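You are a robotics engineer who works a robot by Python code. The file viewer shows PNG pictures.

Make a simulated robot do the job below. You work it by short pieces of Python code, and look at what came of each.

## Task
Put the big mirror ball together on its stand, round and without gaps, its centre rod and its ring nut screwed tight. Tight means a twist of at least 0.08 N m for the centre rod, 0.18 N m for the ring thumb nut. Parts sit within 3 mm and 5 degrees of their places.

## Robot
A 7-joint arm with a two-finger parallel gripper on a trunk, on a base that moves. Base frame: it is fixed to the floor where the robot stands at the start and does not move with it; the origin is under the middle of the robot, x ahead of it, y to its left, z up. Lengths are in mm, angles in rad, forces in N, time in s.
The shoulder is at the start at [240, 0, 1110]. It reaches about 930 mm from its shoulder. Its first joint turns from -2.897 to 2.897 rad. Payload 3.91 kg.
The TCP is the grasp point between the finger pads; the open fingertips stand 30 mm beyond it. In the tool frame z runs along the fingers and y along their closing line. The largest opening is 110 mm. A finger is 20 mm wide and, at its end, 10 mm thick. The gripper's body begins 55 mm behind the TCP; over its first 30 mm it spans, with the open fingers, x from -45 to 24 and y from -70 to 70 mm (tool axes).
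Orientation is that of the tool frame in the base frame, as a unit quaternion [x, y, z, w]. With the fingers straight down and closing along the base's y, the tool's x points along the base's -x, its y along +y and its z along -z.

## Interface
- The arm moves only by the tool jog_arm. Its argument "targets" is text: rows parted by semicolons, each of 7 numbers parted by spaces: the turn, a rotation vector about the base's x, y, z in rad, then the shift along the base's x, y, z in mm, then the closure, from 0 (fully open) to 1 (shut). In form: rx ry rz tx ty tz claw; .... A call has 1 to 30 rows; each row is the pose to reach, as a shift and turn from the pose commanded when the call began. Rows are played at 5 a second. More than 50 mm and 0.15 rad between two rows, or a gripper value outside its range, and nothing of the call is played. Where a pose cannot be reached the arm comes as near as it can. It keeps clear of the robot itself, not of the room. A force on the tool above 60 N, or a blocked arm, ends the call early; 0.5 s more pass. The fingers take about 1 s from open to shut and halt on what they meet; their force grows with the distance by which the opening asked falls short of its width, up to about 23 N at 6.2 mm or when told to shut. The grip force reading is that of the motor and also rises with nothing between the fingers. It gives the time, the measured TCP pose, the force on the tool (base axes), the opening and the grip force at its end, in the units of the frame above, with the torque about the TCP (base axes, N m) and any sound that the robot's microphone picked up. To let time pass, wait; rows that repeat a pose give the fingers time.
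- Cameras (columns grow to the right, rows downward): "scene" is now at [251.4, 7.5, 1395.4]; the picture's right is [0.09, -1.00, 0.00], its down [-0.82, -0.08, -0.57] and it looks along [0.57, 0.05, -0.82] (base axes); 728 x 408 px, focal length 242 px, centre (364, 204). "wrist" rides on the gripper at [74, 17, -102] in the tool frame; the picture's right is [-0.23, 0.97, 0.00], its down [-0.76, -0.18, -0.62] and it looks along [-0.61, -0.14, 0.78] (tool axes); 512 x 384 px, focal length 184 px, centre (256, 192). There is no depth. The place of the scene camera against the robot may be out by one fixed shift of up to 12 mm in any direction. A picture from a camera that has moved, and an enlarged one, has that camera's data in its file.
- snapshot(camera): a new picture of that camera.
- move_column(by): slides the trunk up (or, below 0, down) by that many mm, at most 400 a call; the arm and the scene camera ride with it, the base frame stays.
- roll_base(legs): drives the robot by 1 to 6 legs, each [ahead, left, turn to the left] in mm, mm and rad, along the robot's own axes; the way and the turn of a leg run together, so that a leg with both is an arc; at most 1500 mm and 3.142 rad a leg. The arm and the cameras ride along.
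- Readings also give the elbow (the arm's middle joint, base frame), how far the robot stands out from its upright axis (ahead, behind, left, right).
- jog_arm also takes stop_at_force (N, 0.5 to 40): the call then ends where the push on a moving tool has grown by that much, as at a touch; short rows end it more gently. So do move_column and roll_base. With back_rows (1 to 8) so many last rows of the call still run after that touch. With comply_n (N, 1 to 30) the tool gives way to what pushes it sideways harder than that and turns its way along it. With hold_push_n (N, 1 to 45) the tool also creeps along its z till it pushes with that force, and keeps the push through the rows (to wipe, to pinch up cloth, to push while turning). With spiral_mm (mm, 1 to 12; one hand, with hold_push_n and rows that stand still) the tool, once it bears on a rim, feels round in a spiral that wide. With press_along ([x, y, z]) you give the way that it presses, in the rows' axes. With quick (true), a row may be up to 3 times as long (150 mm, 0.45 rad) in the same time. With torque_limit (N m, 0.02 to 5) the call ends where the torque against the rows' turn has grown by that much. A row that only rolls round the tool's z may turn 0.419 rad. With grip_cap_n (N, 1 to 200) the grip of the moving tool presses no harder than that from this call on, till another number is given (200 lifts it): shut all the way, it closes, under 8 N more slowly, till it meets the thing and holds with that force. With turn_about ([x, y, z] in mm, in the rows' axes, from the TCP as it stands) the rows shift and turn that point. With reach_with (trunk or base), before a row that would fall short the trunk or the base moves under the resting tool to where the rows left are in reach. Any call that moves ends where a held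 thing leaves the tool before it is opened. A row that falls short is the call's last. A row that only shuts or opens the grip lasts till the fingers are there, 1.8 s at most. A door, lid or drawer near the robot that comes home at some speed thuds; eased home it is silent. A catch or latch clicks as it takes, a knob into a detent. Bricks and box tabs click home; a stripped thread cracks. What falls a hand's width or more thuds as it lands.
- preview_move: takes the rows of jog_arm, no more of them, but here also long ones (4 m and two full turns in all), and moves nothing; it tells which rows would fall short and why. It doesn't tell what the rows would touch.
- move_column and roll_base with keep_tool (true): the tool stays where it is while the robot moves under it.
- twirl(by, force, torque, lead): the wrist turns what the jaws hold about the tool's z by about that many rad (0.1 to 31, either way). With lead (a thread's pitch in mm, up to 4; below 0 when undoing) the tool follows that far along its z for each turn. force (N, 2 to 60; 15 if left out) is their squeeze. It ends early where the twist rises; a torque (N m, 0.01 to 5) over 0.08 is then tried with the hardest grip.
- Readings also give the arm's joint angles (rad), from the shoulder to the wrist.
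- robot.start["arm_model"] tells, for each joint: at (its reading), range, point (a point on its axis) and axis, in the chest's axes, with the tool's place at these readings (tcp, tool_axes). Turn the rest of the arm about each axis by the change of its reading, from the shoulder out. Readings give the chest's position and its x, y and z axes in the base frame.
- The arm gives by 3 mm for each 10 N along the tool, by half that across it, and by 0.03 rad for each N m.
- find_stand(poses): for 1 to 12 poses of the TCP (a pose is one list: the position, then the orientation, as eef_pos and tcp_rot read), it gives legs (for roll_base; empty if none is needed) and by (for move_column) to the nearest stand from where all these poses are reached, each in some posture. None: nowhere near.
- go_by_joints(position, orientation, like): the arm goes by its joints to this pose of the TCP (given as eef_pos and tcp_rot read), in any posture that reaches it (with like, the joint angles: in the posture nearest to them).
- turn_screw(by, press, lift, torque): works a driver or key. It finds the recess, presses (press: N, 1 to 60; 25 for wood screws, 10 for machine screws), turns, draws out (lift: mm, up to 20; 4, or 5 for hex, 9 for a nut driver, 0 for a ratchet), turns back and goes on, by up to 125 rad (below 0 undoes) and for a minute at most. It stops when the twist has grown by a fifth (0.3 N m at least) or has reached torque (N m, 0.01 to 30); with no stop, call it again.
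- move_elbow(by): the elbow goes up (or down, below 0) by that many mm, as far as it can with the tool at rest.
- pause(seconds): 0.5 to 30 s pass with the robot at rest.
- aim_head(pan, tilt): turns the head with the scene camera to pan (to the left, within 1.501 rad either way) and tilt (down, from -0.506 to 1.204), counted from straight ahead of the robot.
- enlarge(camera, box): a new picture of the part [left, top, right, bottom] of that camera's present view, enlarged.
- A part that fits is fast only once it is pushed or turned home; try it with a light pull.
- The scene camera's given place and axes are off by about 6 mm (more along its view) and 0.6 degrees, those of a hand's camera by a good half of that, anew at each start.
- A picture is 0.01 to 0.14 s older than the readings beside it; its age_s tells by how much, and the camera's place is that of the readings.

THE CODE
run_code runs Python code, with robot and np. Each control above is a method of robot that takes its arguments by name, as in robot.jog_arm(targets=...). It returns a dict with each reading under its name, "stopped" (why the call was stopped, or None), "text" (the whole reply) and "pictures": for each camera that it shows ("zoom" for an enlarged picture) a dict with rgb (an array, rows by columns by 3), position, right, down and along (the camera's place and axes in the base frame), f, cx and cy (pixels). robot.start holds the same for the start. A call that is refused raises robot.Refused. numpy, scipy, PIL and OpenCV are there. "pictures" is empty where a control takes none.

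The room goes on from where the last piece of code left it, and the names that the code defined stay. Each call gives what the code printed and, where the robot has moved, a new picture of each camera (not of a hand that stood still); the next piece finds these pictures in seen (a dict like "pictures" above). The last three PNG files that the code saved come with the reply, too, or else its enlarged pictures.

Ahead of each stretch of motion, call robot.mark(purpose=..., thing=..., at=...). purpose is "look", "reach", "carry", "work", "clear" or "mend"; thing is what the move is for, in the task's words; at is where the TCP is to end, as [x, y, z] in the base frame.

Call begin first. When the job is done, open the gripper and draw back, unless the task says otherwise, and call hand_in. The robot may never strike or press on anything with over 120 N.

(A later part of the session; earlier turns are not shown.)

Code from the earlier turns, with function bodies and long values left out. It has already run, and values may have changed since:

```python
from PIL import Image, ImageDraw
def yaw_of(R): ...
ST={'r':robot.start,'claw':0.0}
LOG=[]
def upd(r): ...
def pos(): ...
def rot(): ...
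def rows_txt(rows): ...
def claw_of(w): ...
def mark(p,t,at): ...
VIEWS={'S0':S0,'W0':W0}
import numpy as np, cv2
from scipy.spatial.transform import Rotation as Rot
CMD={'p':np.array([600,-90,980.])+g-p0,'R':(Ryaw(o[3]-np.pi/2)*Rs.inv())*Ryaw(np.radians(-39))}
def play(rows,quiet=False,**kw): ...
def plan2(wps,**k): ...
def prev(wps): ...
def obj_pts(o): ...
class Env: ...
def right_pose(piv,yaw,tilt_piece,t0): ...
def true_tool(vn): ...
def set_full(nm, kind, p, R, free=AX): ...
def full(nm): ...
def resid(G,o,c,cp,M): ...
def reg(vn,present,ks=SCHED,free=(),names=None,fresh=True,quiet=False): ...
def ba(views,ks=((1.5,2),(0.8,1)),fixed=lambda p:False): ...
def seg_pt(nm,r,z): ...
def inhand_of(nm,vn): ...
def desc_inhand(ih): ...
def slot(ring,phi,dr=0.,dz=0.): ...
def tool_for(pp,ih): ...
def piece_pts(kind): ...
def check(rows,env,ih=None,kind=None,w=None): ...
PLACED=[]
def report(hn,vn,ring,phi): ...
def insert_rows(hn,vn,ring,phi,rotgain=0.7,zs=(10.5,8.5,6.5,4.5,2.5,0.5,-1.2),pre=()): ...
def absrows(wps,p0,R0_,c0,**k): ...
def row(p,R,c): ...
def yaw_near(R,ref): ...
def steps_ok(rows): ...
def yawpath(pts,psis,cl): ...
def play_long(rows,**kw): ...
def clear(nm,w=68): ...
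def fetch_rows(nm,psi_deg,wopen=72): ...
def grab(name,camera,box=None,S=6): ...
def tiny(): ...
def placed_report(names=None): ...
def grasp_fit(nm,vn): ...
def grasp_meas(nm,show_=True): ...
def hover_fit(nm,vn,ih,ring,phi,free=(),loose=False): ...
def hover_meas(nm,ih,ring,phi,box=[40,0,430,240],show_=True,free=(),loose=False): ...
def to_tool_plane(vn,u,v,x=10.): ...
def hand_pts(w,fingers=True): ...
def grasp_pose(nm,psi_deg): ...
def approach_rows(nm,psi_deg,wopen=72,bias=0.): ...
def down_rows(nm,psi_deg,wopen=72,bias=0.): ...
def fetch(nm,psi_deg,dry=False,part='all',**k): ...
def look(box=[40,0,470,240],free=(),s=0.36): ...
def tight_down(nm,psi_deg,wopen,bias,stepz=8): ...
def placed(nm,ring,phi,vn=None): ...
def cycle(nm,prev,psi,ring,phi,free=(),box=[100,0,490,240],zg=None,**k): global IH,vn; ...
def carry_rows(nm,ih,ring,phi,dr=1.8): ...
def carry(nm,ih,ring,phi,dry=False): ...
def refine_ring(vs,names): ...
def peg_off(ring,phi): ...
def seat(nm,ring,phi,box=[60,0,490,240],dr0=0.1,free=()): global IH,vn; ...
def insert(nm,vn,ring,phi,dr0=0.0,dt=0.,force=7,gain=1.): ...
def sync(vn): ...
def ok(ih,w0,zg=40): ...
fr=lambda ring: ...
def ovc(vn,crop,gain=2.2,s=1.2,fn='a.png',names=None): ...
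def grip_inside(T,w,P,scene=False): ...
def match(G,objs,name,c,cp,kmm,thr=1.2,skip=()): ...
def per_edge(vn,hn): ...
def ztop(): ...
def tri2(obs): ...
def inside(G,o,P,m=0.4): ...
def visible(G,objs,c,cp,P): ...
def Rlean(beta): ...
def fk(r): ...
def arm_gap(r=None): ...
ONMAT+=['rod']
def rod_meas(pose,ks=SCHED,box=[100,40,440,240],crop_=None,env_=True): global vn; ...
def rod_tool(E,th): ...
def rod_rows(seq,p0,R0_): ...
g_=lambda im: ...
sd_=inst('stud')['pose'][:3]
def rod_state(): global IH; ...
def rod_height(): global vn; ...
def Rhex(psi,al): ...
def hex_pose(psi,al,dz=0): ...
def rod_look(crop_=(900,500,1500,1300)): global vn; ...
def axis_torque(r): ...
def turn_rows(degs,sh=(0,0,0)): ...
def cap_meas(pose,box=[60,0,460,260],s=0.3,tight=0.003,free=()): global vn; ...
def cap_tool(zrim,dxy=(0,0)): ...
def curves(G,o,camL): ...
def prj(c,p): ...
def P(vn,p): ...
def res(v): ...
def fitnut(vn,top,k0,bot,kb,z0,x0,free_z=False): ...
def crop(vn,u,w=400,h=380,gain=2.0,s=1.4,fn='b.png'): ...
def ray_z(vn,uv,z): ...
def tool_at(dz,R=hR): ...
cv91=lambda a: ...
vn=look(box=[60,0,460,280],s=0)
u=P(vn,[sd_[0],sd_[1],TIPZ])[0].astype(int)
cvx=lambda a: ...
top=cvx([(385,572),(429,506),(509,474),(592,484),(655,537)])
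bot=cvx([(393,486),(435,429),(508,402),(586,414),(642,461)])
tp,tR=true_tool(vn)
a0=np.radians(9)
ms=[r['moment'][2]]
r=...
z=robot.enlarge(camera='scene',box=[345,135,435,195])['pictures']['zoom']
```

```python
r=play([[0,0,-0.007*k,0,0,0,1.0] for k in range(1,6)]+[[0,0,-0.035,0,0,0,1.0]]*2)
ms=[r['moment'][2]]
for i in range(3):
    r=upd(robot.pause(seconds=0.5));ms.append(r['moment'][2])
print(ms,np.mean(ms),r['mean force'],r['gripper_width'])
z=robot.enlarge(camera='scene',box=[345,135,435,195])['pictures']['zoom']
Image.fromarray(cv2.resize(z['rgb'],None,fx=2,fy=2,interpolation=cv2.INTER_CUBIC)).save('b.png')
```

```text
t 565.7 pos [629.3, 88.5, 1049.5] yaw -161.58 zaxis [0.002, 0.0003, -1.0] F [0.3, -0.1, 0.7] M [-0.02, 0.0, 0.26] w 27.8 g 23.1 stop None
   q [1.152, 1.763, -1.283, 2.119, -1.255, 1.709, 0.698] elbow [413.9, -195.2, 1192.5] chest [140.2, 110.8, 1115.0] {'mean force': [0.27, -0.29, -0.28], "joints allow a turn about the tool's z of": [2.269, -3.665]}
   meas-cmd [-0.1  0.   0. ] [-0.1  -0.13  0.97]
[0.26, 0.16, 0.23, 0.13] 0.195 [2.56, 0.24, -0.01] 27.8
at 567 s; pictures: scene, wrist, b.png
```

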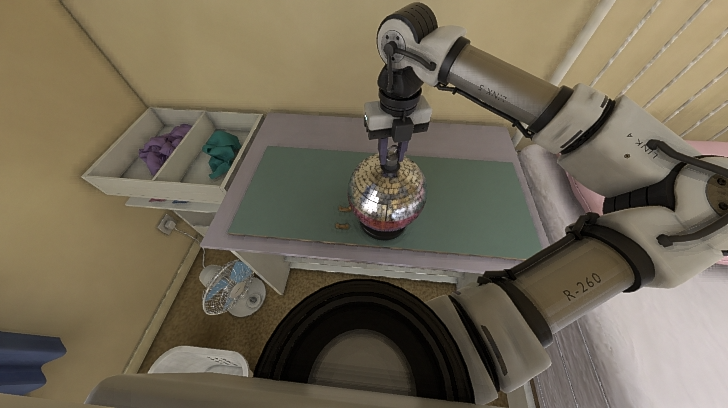

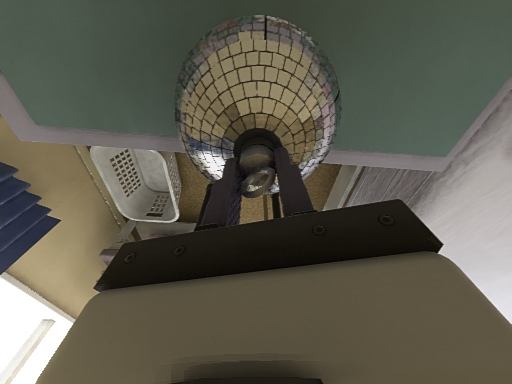

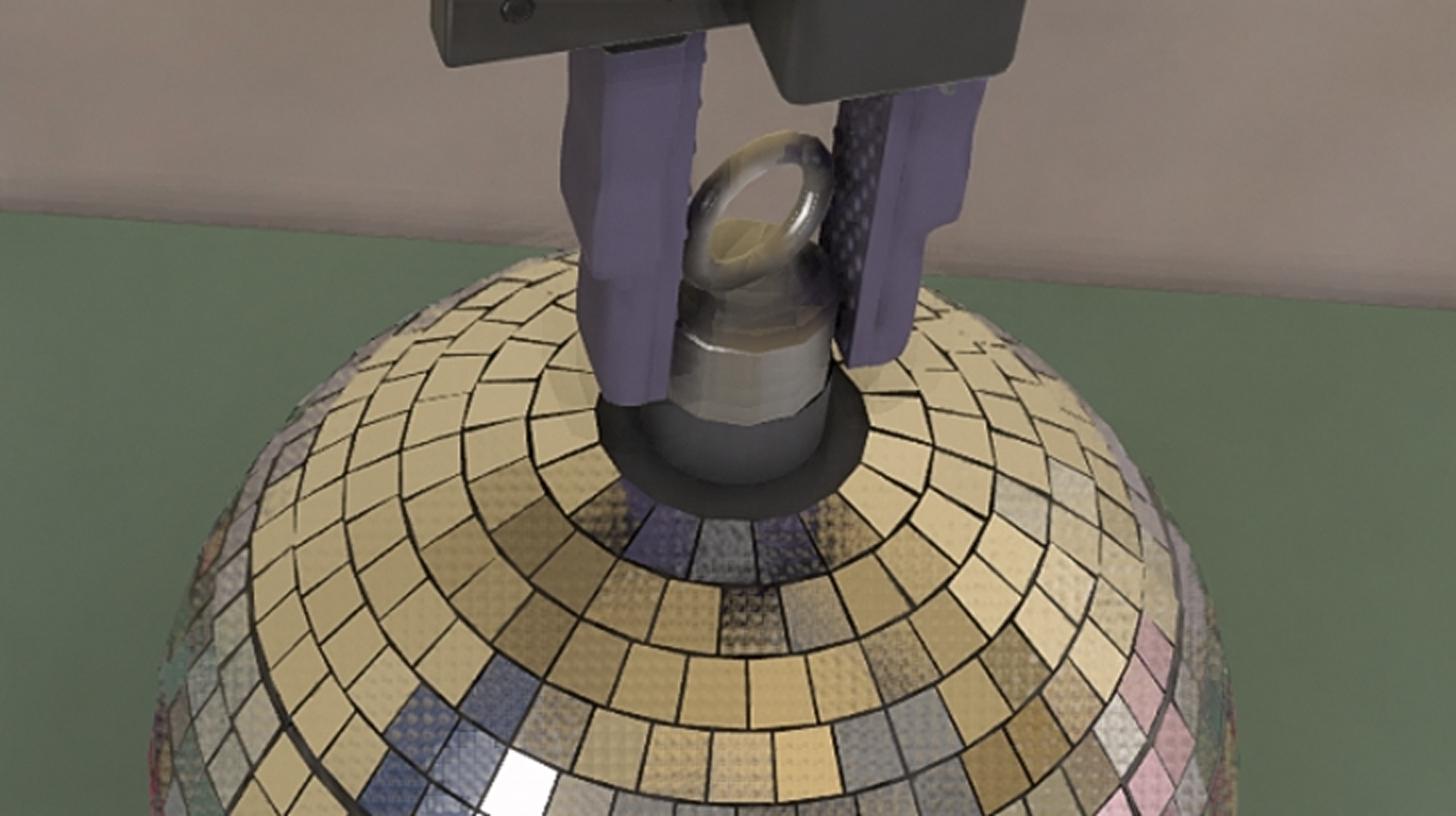

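```python
zA=z
r=play([[0,0,-0.016*k,0,0,0,1.0] for k in range(1,7)])
ms=[r['moment'][2]]
for i in range(2):
    r=upd(robot.pause(seconds=0.5));ms.append(r['moment'][2])
print(ms,np.mean(ms),r['mean force'],r['gripper_width'])
z=robot.enlarge(camera='scene',box=[345,135,435,195])['pictures']['zoom']
Image.fromarray(cv2.resize(z['rgb'],None,fx=2,fy=2,interpolation=cv2.INTER_CUBIC)).save('b.png')
d=np.dstack([zA['rgb'].mean(2),z['rgb'].mean(2),z['rgb'].mean(2)]).astype(np.uint8)
Image.fromarray(cv2.resize(d,None,fx=2,fy=2,interpolation=cv2.INTER_CUBIC)).save('a.png')
```

```text
t 568.7 pos [629.3, 88.5, 1049.5] yaw -167.14 zaxis [-0.0002, 0.002, -1.0] F [-2.9, 3.1, 0.3] M [0.02, 0.01, 0.3] w 27.7 g 22.7 stop None
   q [1.157, 1.773, -1.29, 2.117, -1.248, 1.696, 0.787] elbow [412.9, -197.8, 1197.0] chest [140.0, 111.0, 1115.0] {"joints allow a turn about the tool's z of": [2.269, -3.84]}
   meas-cmd [-0.1  0.   0. ] [-0.    0.01  0.91]
[0.3, 0.28, 0.18] 0.25333333333333335 [-2.77, 2.21, -0.17] 27.7
at 570 s; pictures: scene, wrist, b.png, a.png
```

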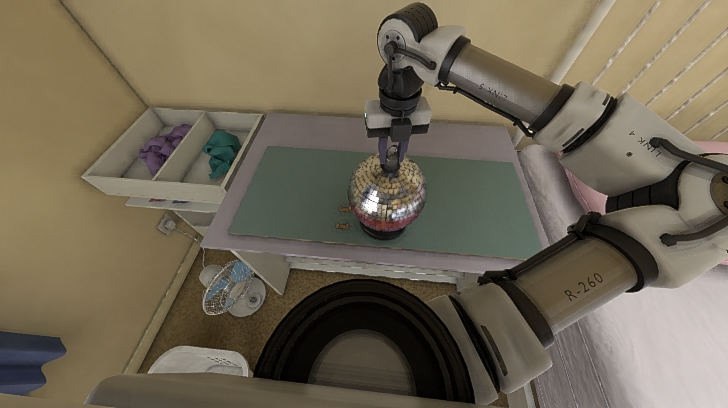

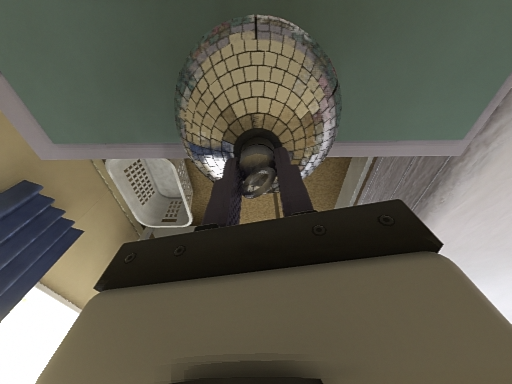

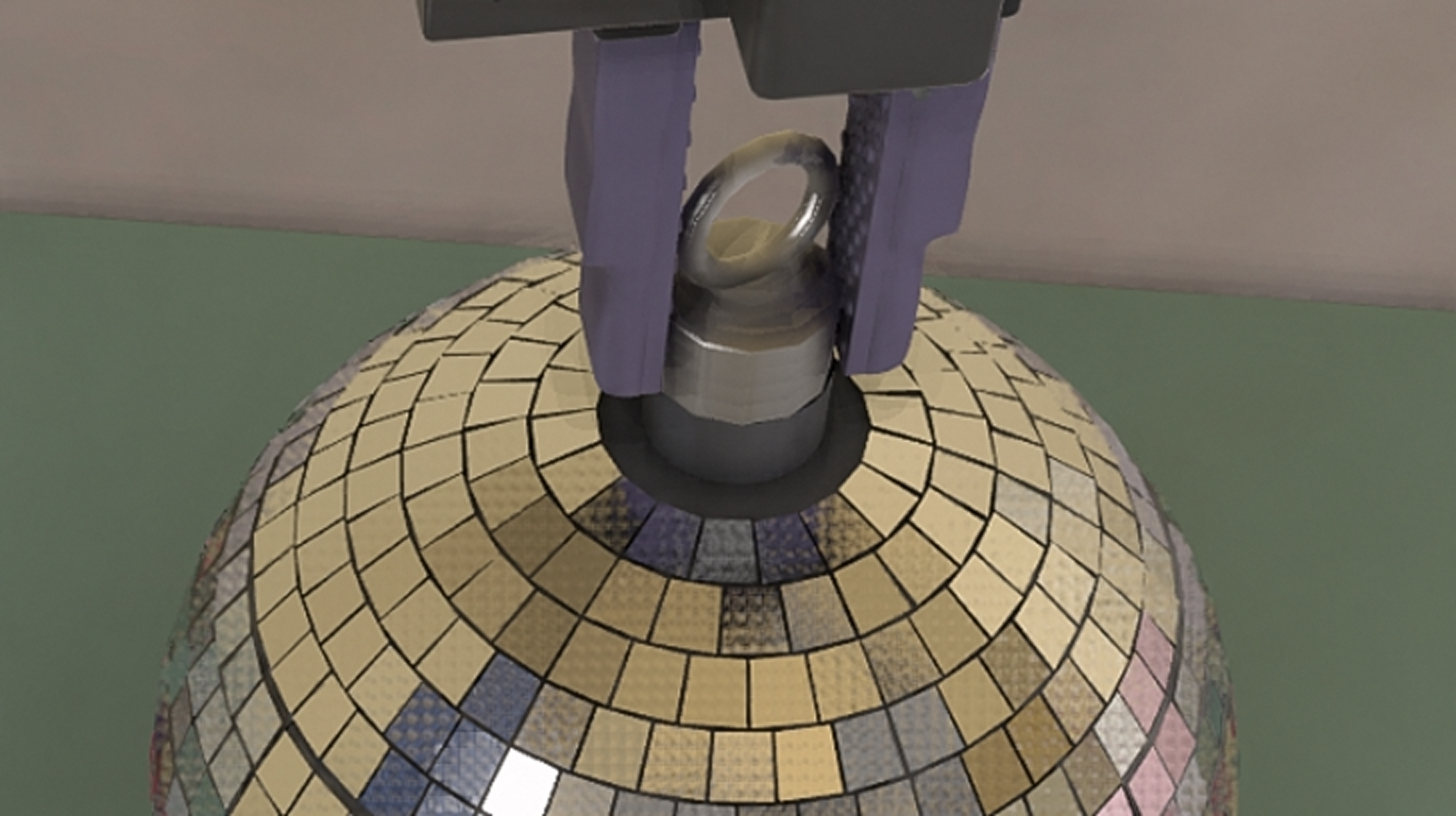

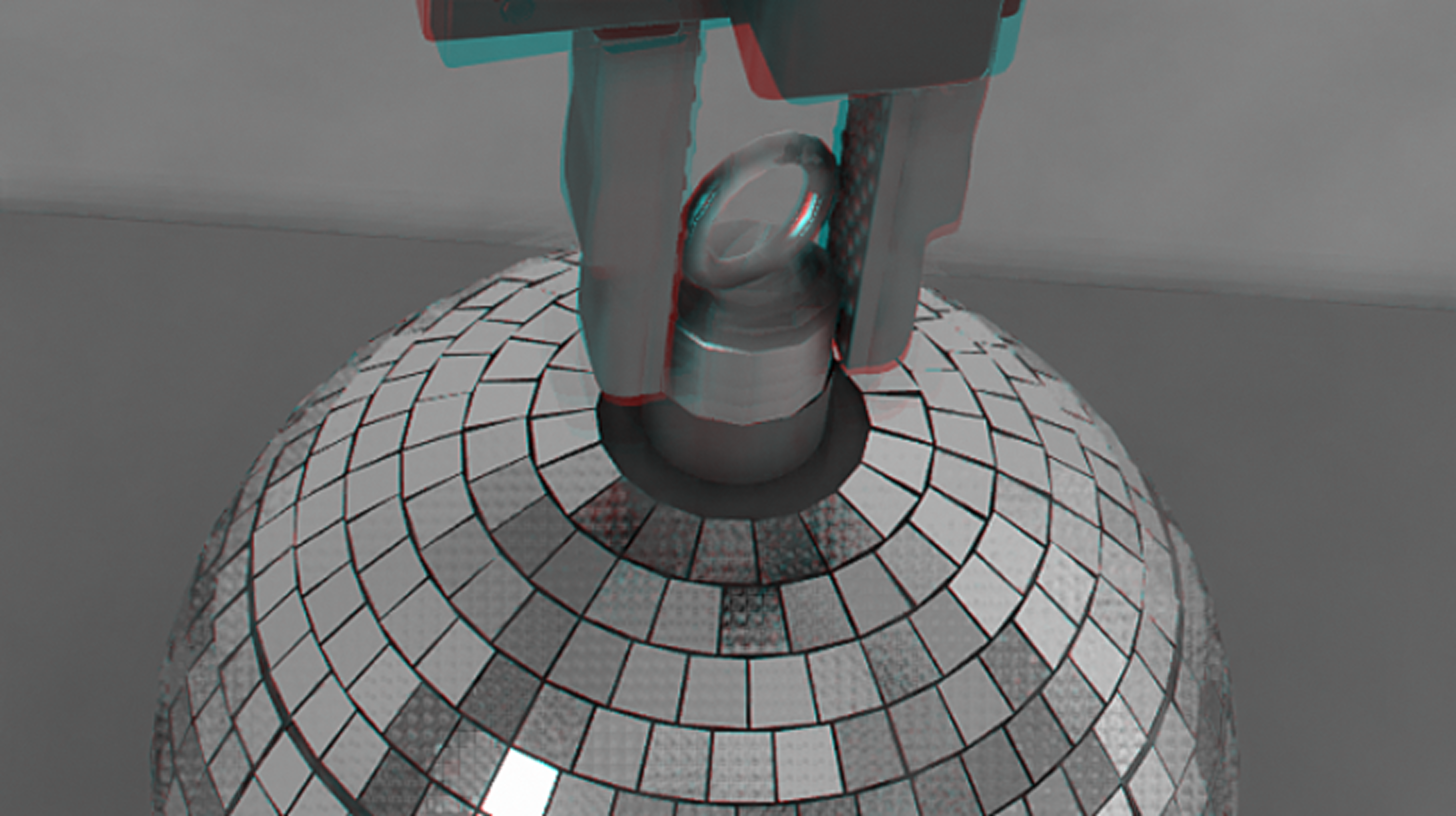

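```python
CMD['p']=pos();CMD['R']=rot()
p0=pos();R0=rot()
end=p0+[-20,0,150]
mark('clear','ring nut',end)
ST['claw']=claw_of(50)
rows=[[0,0,0,0,0,0,claw_of(50)]]+plan2([(p0+[0,0,70],R0,claw_of(70)),(end,R0,0.0)],step=30,blend=30)
print(np.round(rows,2))
pv=robot.preview_move(targets=rows_txt(rows));print(pv['text'][:300])
if 'every row is in reach' in pv['text']:
    r=play(rows)
    z=robot.enlarge(camera='scene',box=[320,135,455,250])['pictures']['zoom']
    grab('SF','scene',[325,135,450,250])
    Image.fromarray(cv2.resize(VIEWS['SF']['rgb'],None,fx=1.5,fy=1.5,interpolation=cv2.INTER_CUBIC)).save('b.png')
    vn=look(box=[140,20,380,200],s=0)
    Image.fromarray(VIEWS[vn]['rgb']).save('a.png')
```

```text
[[  0.     0.     0.     0.     0.     0.     0.55]
 [  0.     0.     0.     0.     0.    15.22   0.51]
 [  0.     0.     0.    -0.     0.    40.58   0.44]
 [  0.     0.     0.    -1.37   0.    65.89   0.37]
 [  0.     0.     0.    -5.38   0.    90.92   0.27]
 [  0.     0.     0.   -11.39   0.   115.56   0.16]
 [  0.     0.     0.   -17.54   0.   140.16   0.04]
 [  0.     0.     0.   -20.     0.   150.     0.  ]]
every row is in reach
t 572.1 pos [608.8, 87.3, 1198.0] yaw -167.83 zaxis [0.0058, 0.0026, -1.0] F [-0.4, -0.4, -0.2] M [0.03, 0.0, 0.03] w 109.4 g 0.1 stop None
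   q [1.161, 1.963, -1.023, 1.929, -0.983, 1.89, 0.768] elbow [398.0, -175.8, 1270.5] chest [140.2, 110.8, 1115.0] {"joints allow a turn about the tool's z of": [0.524, -3.84]}
   meas-cmd [-0.6 -1.2 -1.5] [-0.08 -0.35 -0.57]
W96 {'W96': (225, 1.27)} [-0.31 -0.3  -0.9   0.13 -0.15 -0.11] {'mat': 14, 'kE_s': 16, 'kC_s': 19, 'gB_s': 10, 'gA_s': 14, 'gE_s': 10, 'gC_s': 21, 'gF_s': 19, 'gD_s': 13, 'cap_s': 85, 'kD_s': 4}
true-cmd [-0.44 -4.03 -2.5 ] [ 0.03 -0.41 -0.64]
at 572 s; pictures: scene, wrist, b.png, a.png
```

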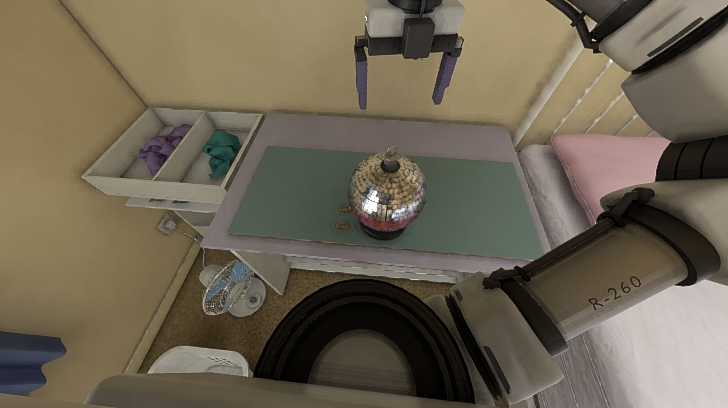

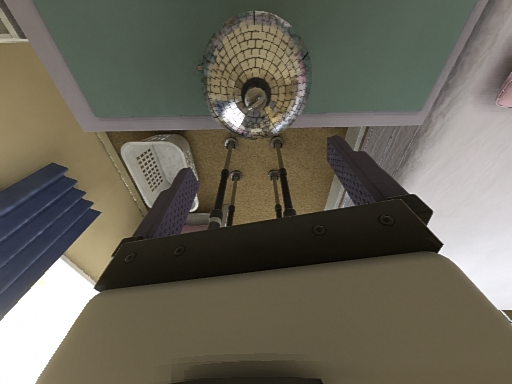

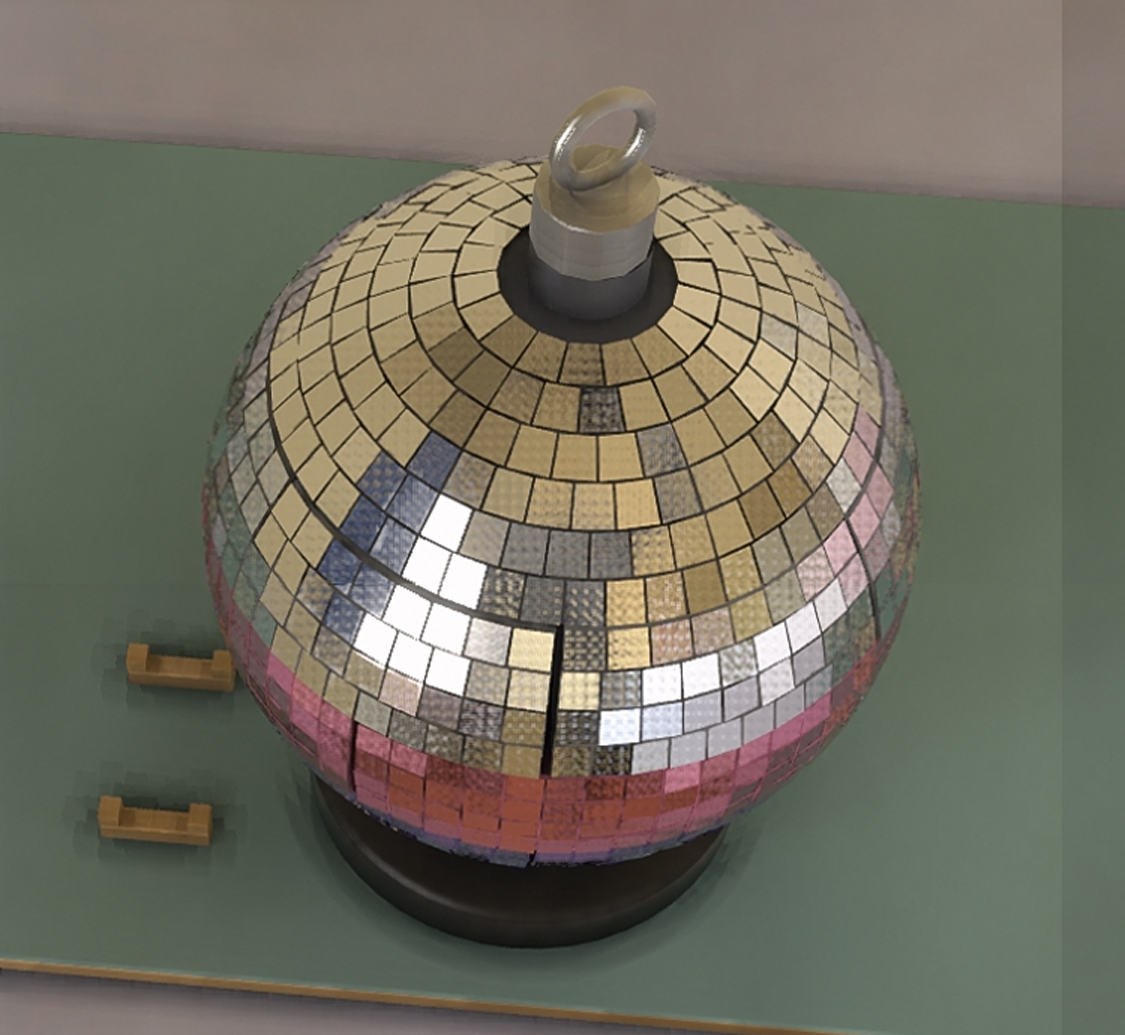

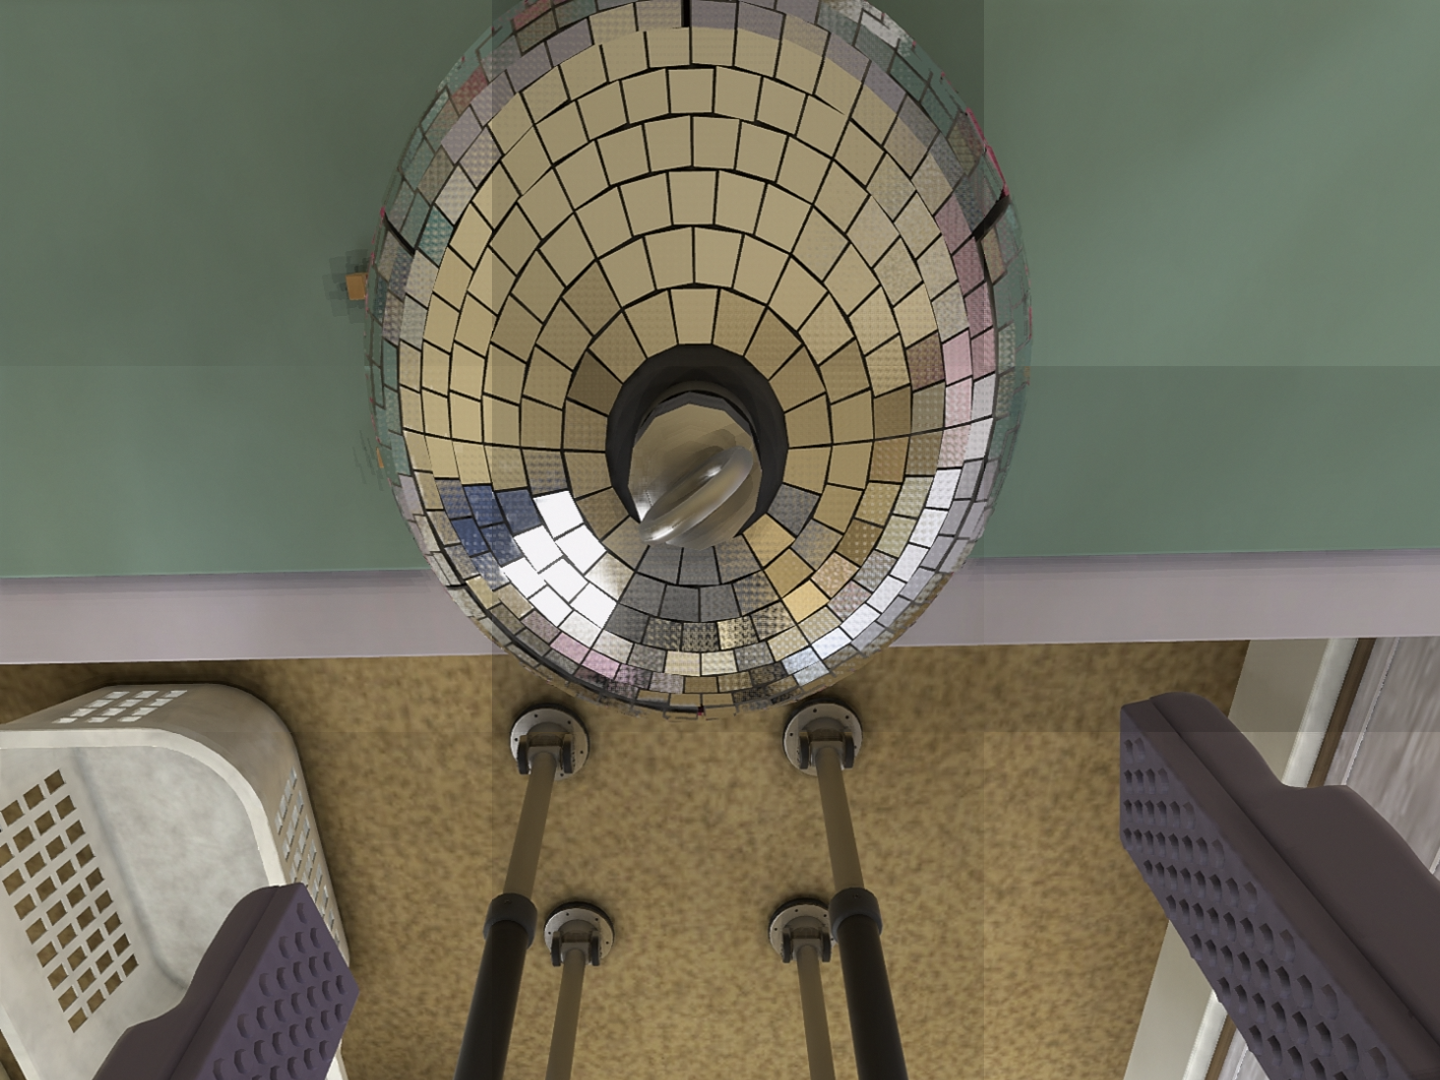

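```python
try:
    for k in range(3): placed_report(fr(k))
except Exception as e: print('rep',e)
try:
    reg('SF',ONMAT+PLACED,ks=((9,12),(5,8),(3.5,5),(2,2.5),(1,1.2),(0.7,1)))
    c=VIEWS['SF'];ovc('SF',[100,30,680,660],gain=1.4,s=2.0,fn='a.png')
except Exception as e: print('reg',e)
print([l.get('sound') for l in LOG if l.get('sound')], {k for l in LOG for k in l})
```

```text
pA_s (0, -30) off [-0.45  0.31  0.  ] deg [0.   0.   0.33]
pC_s (0, -90) off [0.55 0.35 0.  ] deg [0.   0.   0.26]
pB_s (0, -150) off [-0.61 -0.1   0.  ] deg [-0.   -0.    0.05]
pD_s (0, 150) off [ 0.04  0.61 -0.  ] deg [0.   0.   0.28]
pE_s (0, 90) off [0.32 0.24 0.  ] deg [0.   0.   0.25]
pF_s (0, 30) off [ 0.48 -0.37  0.  ] deg [ 0.   0.  -0.1]
kF_s (1, 120) off [ 0.18  0.59 -0.  ] deg [ 0.    0.   -0.08]
kE_s (1, 60) off [ 0.04  0.68 -0.  ] deg [ 0.    0.   -0.07]
kA_s (1, 180) off [-0.06 -0.08  0.  ] deg [0.   0.   0.69]
kB_s (1, -120) off [-0.25  0.65 -0.  ] deg [-0.  -0.  -0.1]
kC_s (1, -60) off [ 0.48 -0.86  0.  ] deg [ 0.    0.   -0.07]
kD_s (1, 0) off [-0.67  0.25  0.  ] deg [0.  0.  0.3]
gB_s (2, -30) off [-0.48  0.2   0.  ] deg [0.   0.   0.15]
gA_s (2, -90) off [ 0.72 -0.16  0.  ] deg [-0.   -0.   -0.57]
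gE_s (2, -150) off [-0.91  0.35  0.  ] deg [-0.   -0.    0.06]
gC_s (2, 150) off [ 0.86 -0.23 -0.  ] deg [ 0.    0.   -0.02]
gF_s (2, 90) off [0.02 0.78 0.  ] deg [ 0.  0. -0.]
gD_s (2, 30) off [0.06 0.66 0.  ] deg [0.   0.   0.44]
SF {'SF': (368, 1.25)} [ 1.38 -0.16  0.6   0.03  0.01 -0.02] {'mat': 20, 'pC_s': 5, 'pB_s': 19, 'pD_s': 21, 'pE_s': 6, 'kF_s': 24, 'kE_s': 8, 'kA_s': 28, 'kB_s': 17, 'gA_s': 28, 'gE_s': 44, 'gC_s': 37, 'gF_s': 31, 'gD_s': 12, 'cap_s': 68}
[] {'wrist_force', 'elbow', 'moment', 'stopped in row 8', 'stopped in row 3', 'time', 'tcp_rot', 'joint angles', 'eef_pos', 'grip_force', 'stopped', 'text', 'chest axes', 'gripper_width', 'mean force', 'stopped in row 9', 'fingers rolled', 'head pan, tilt', 'strokes', 'robot x, y, heading', "joints allow a turn about the tool's z of", 'stopped in row 10', 'stopped in row 7', 'stopped in row 5', 'trunk travel left (down, up)', 'chest position', 'stands out'}
at 572 s; pictures: a.png
```

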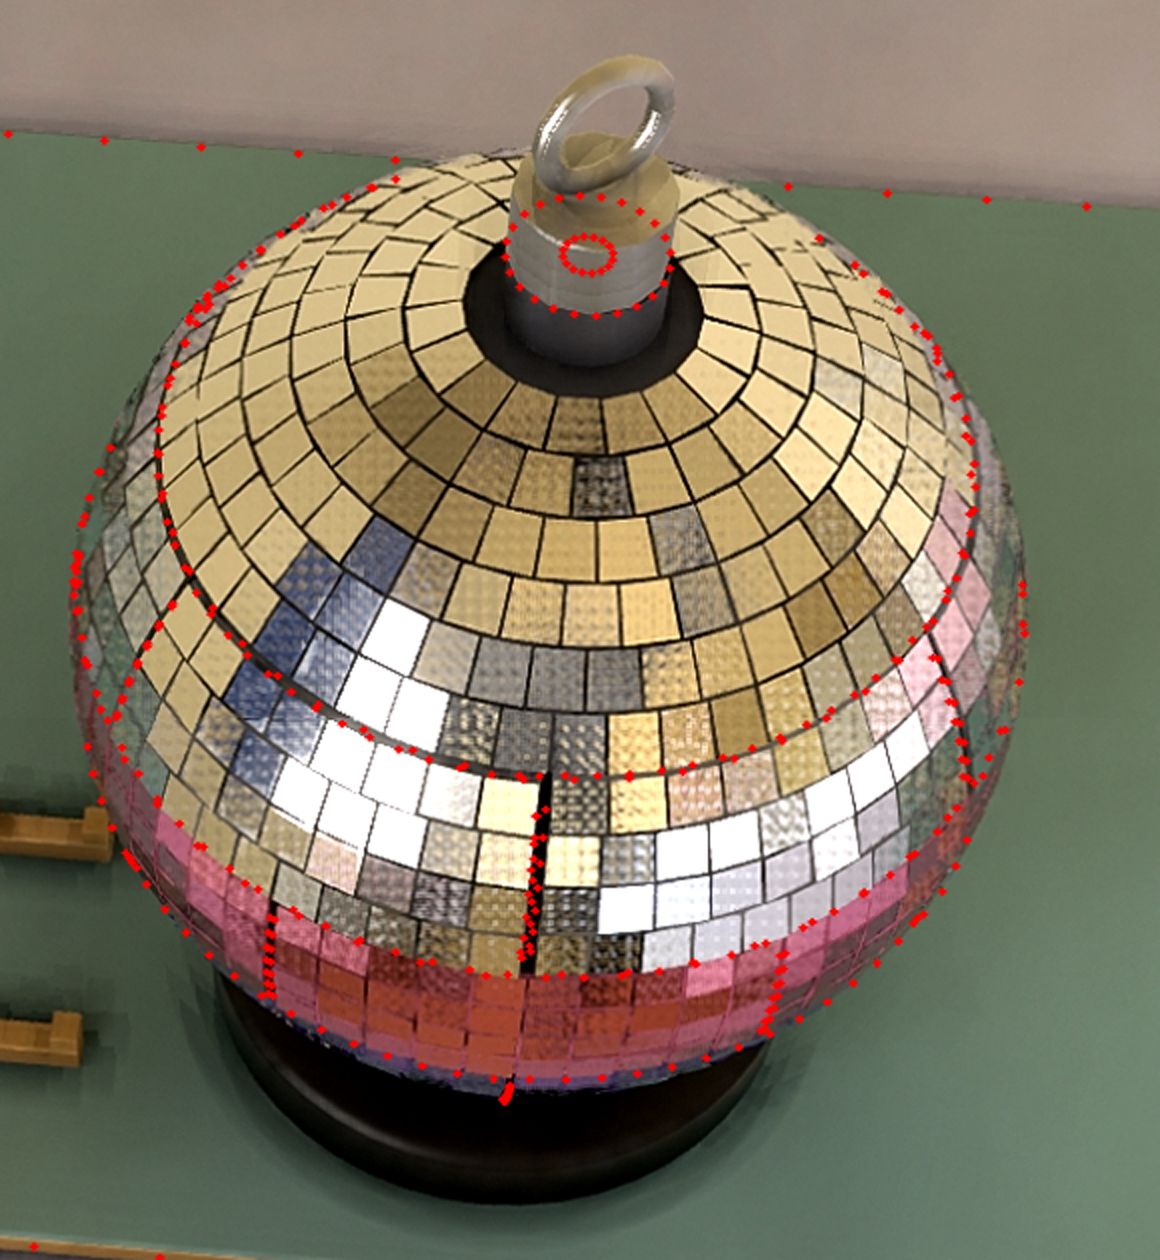

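Request:
hand_in()

```text
Handed in.
```

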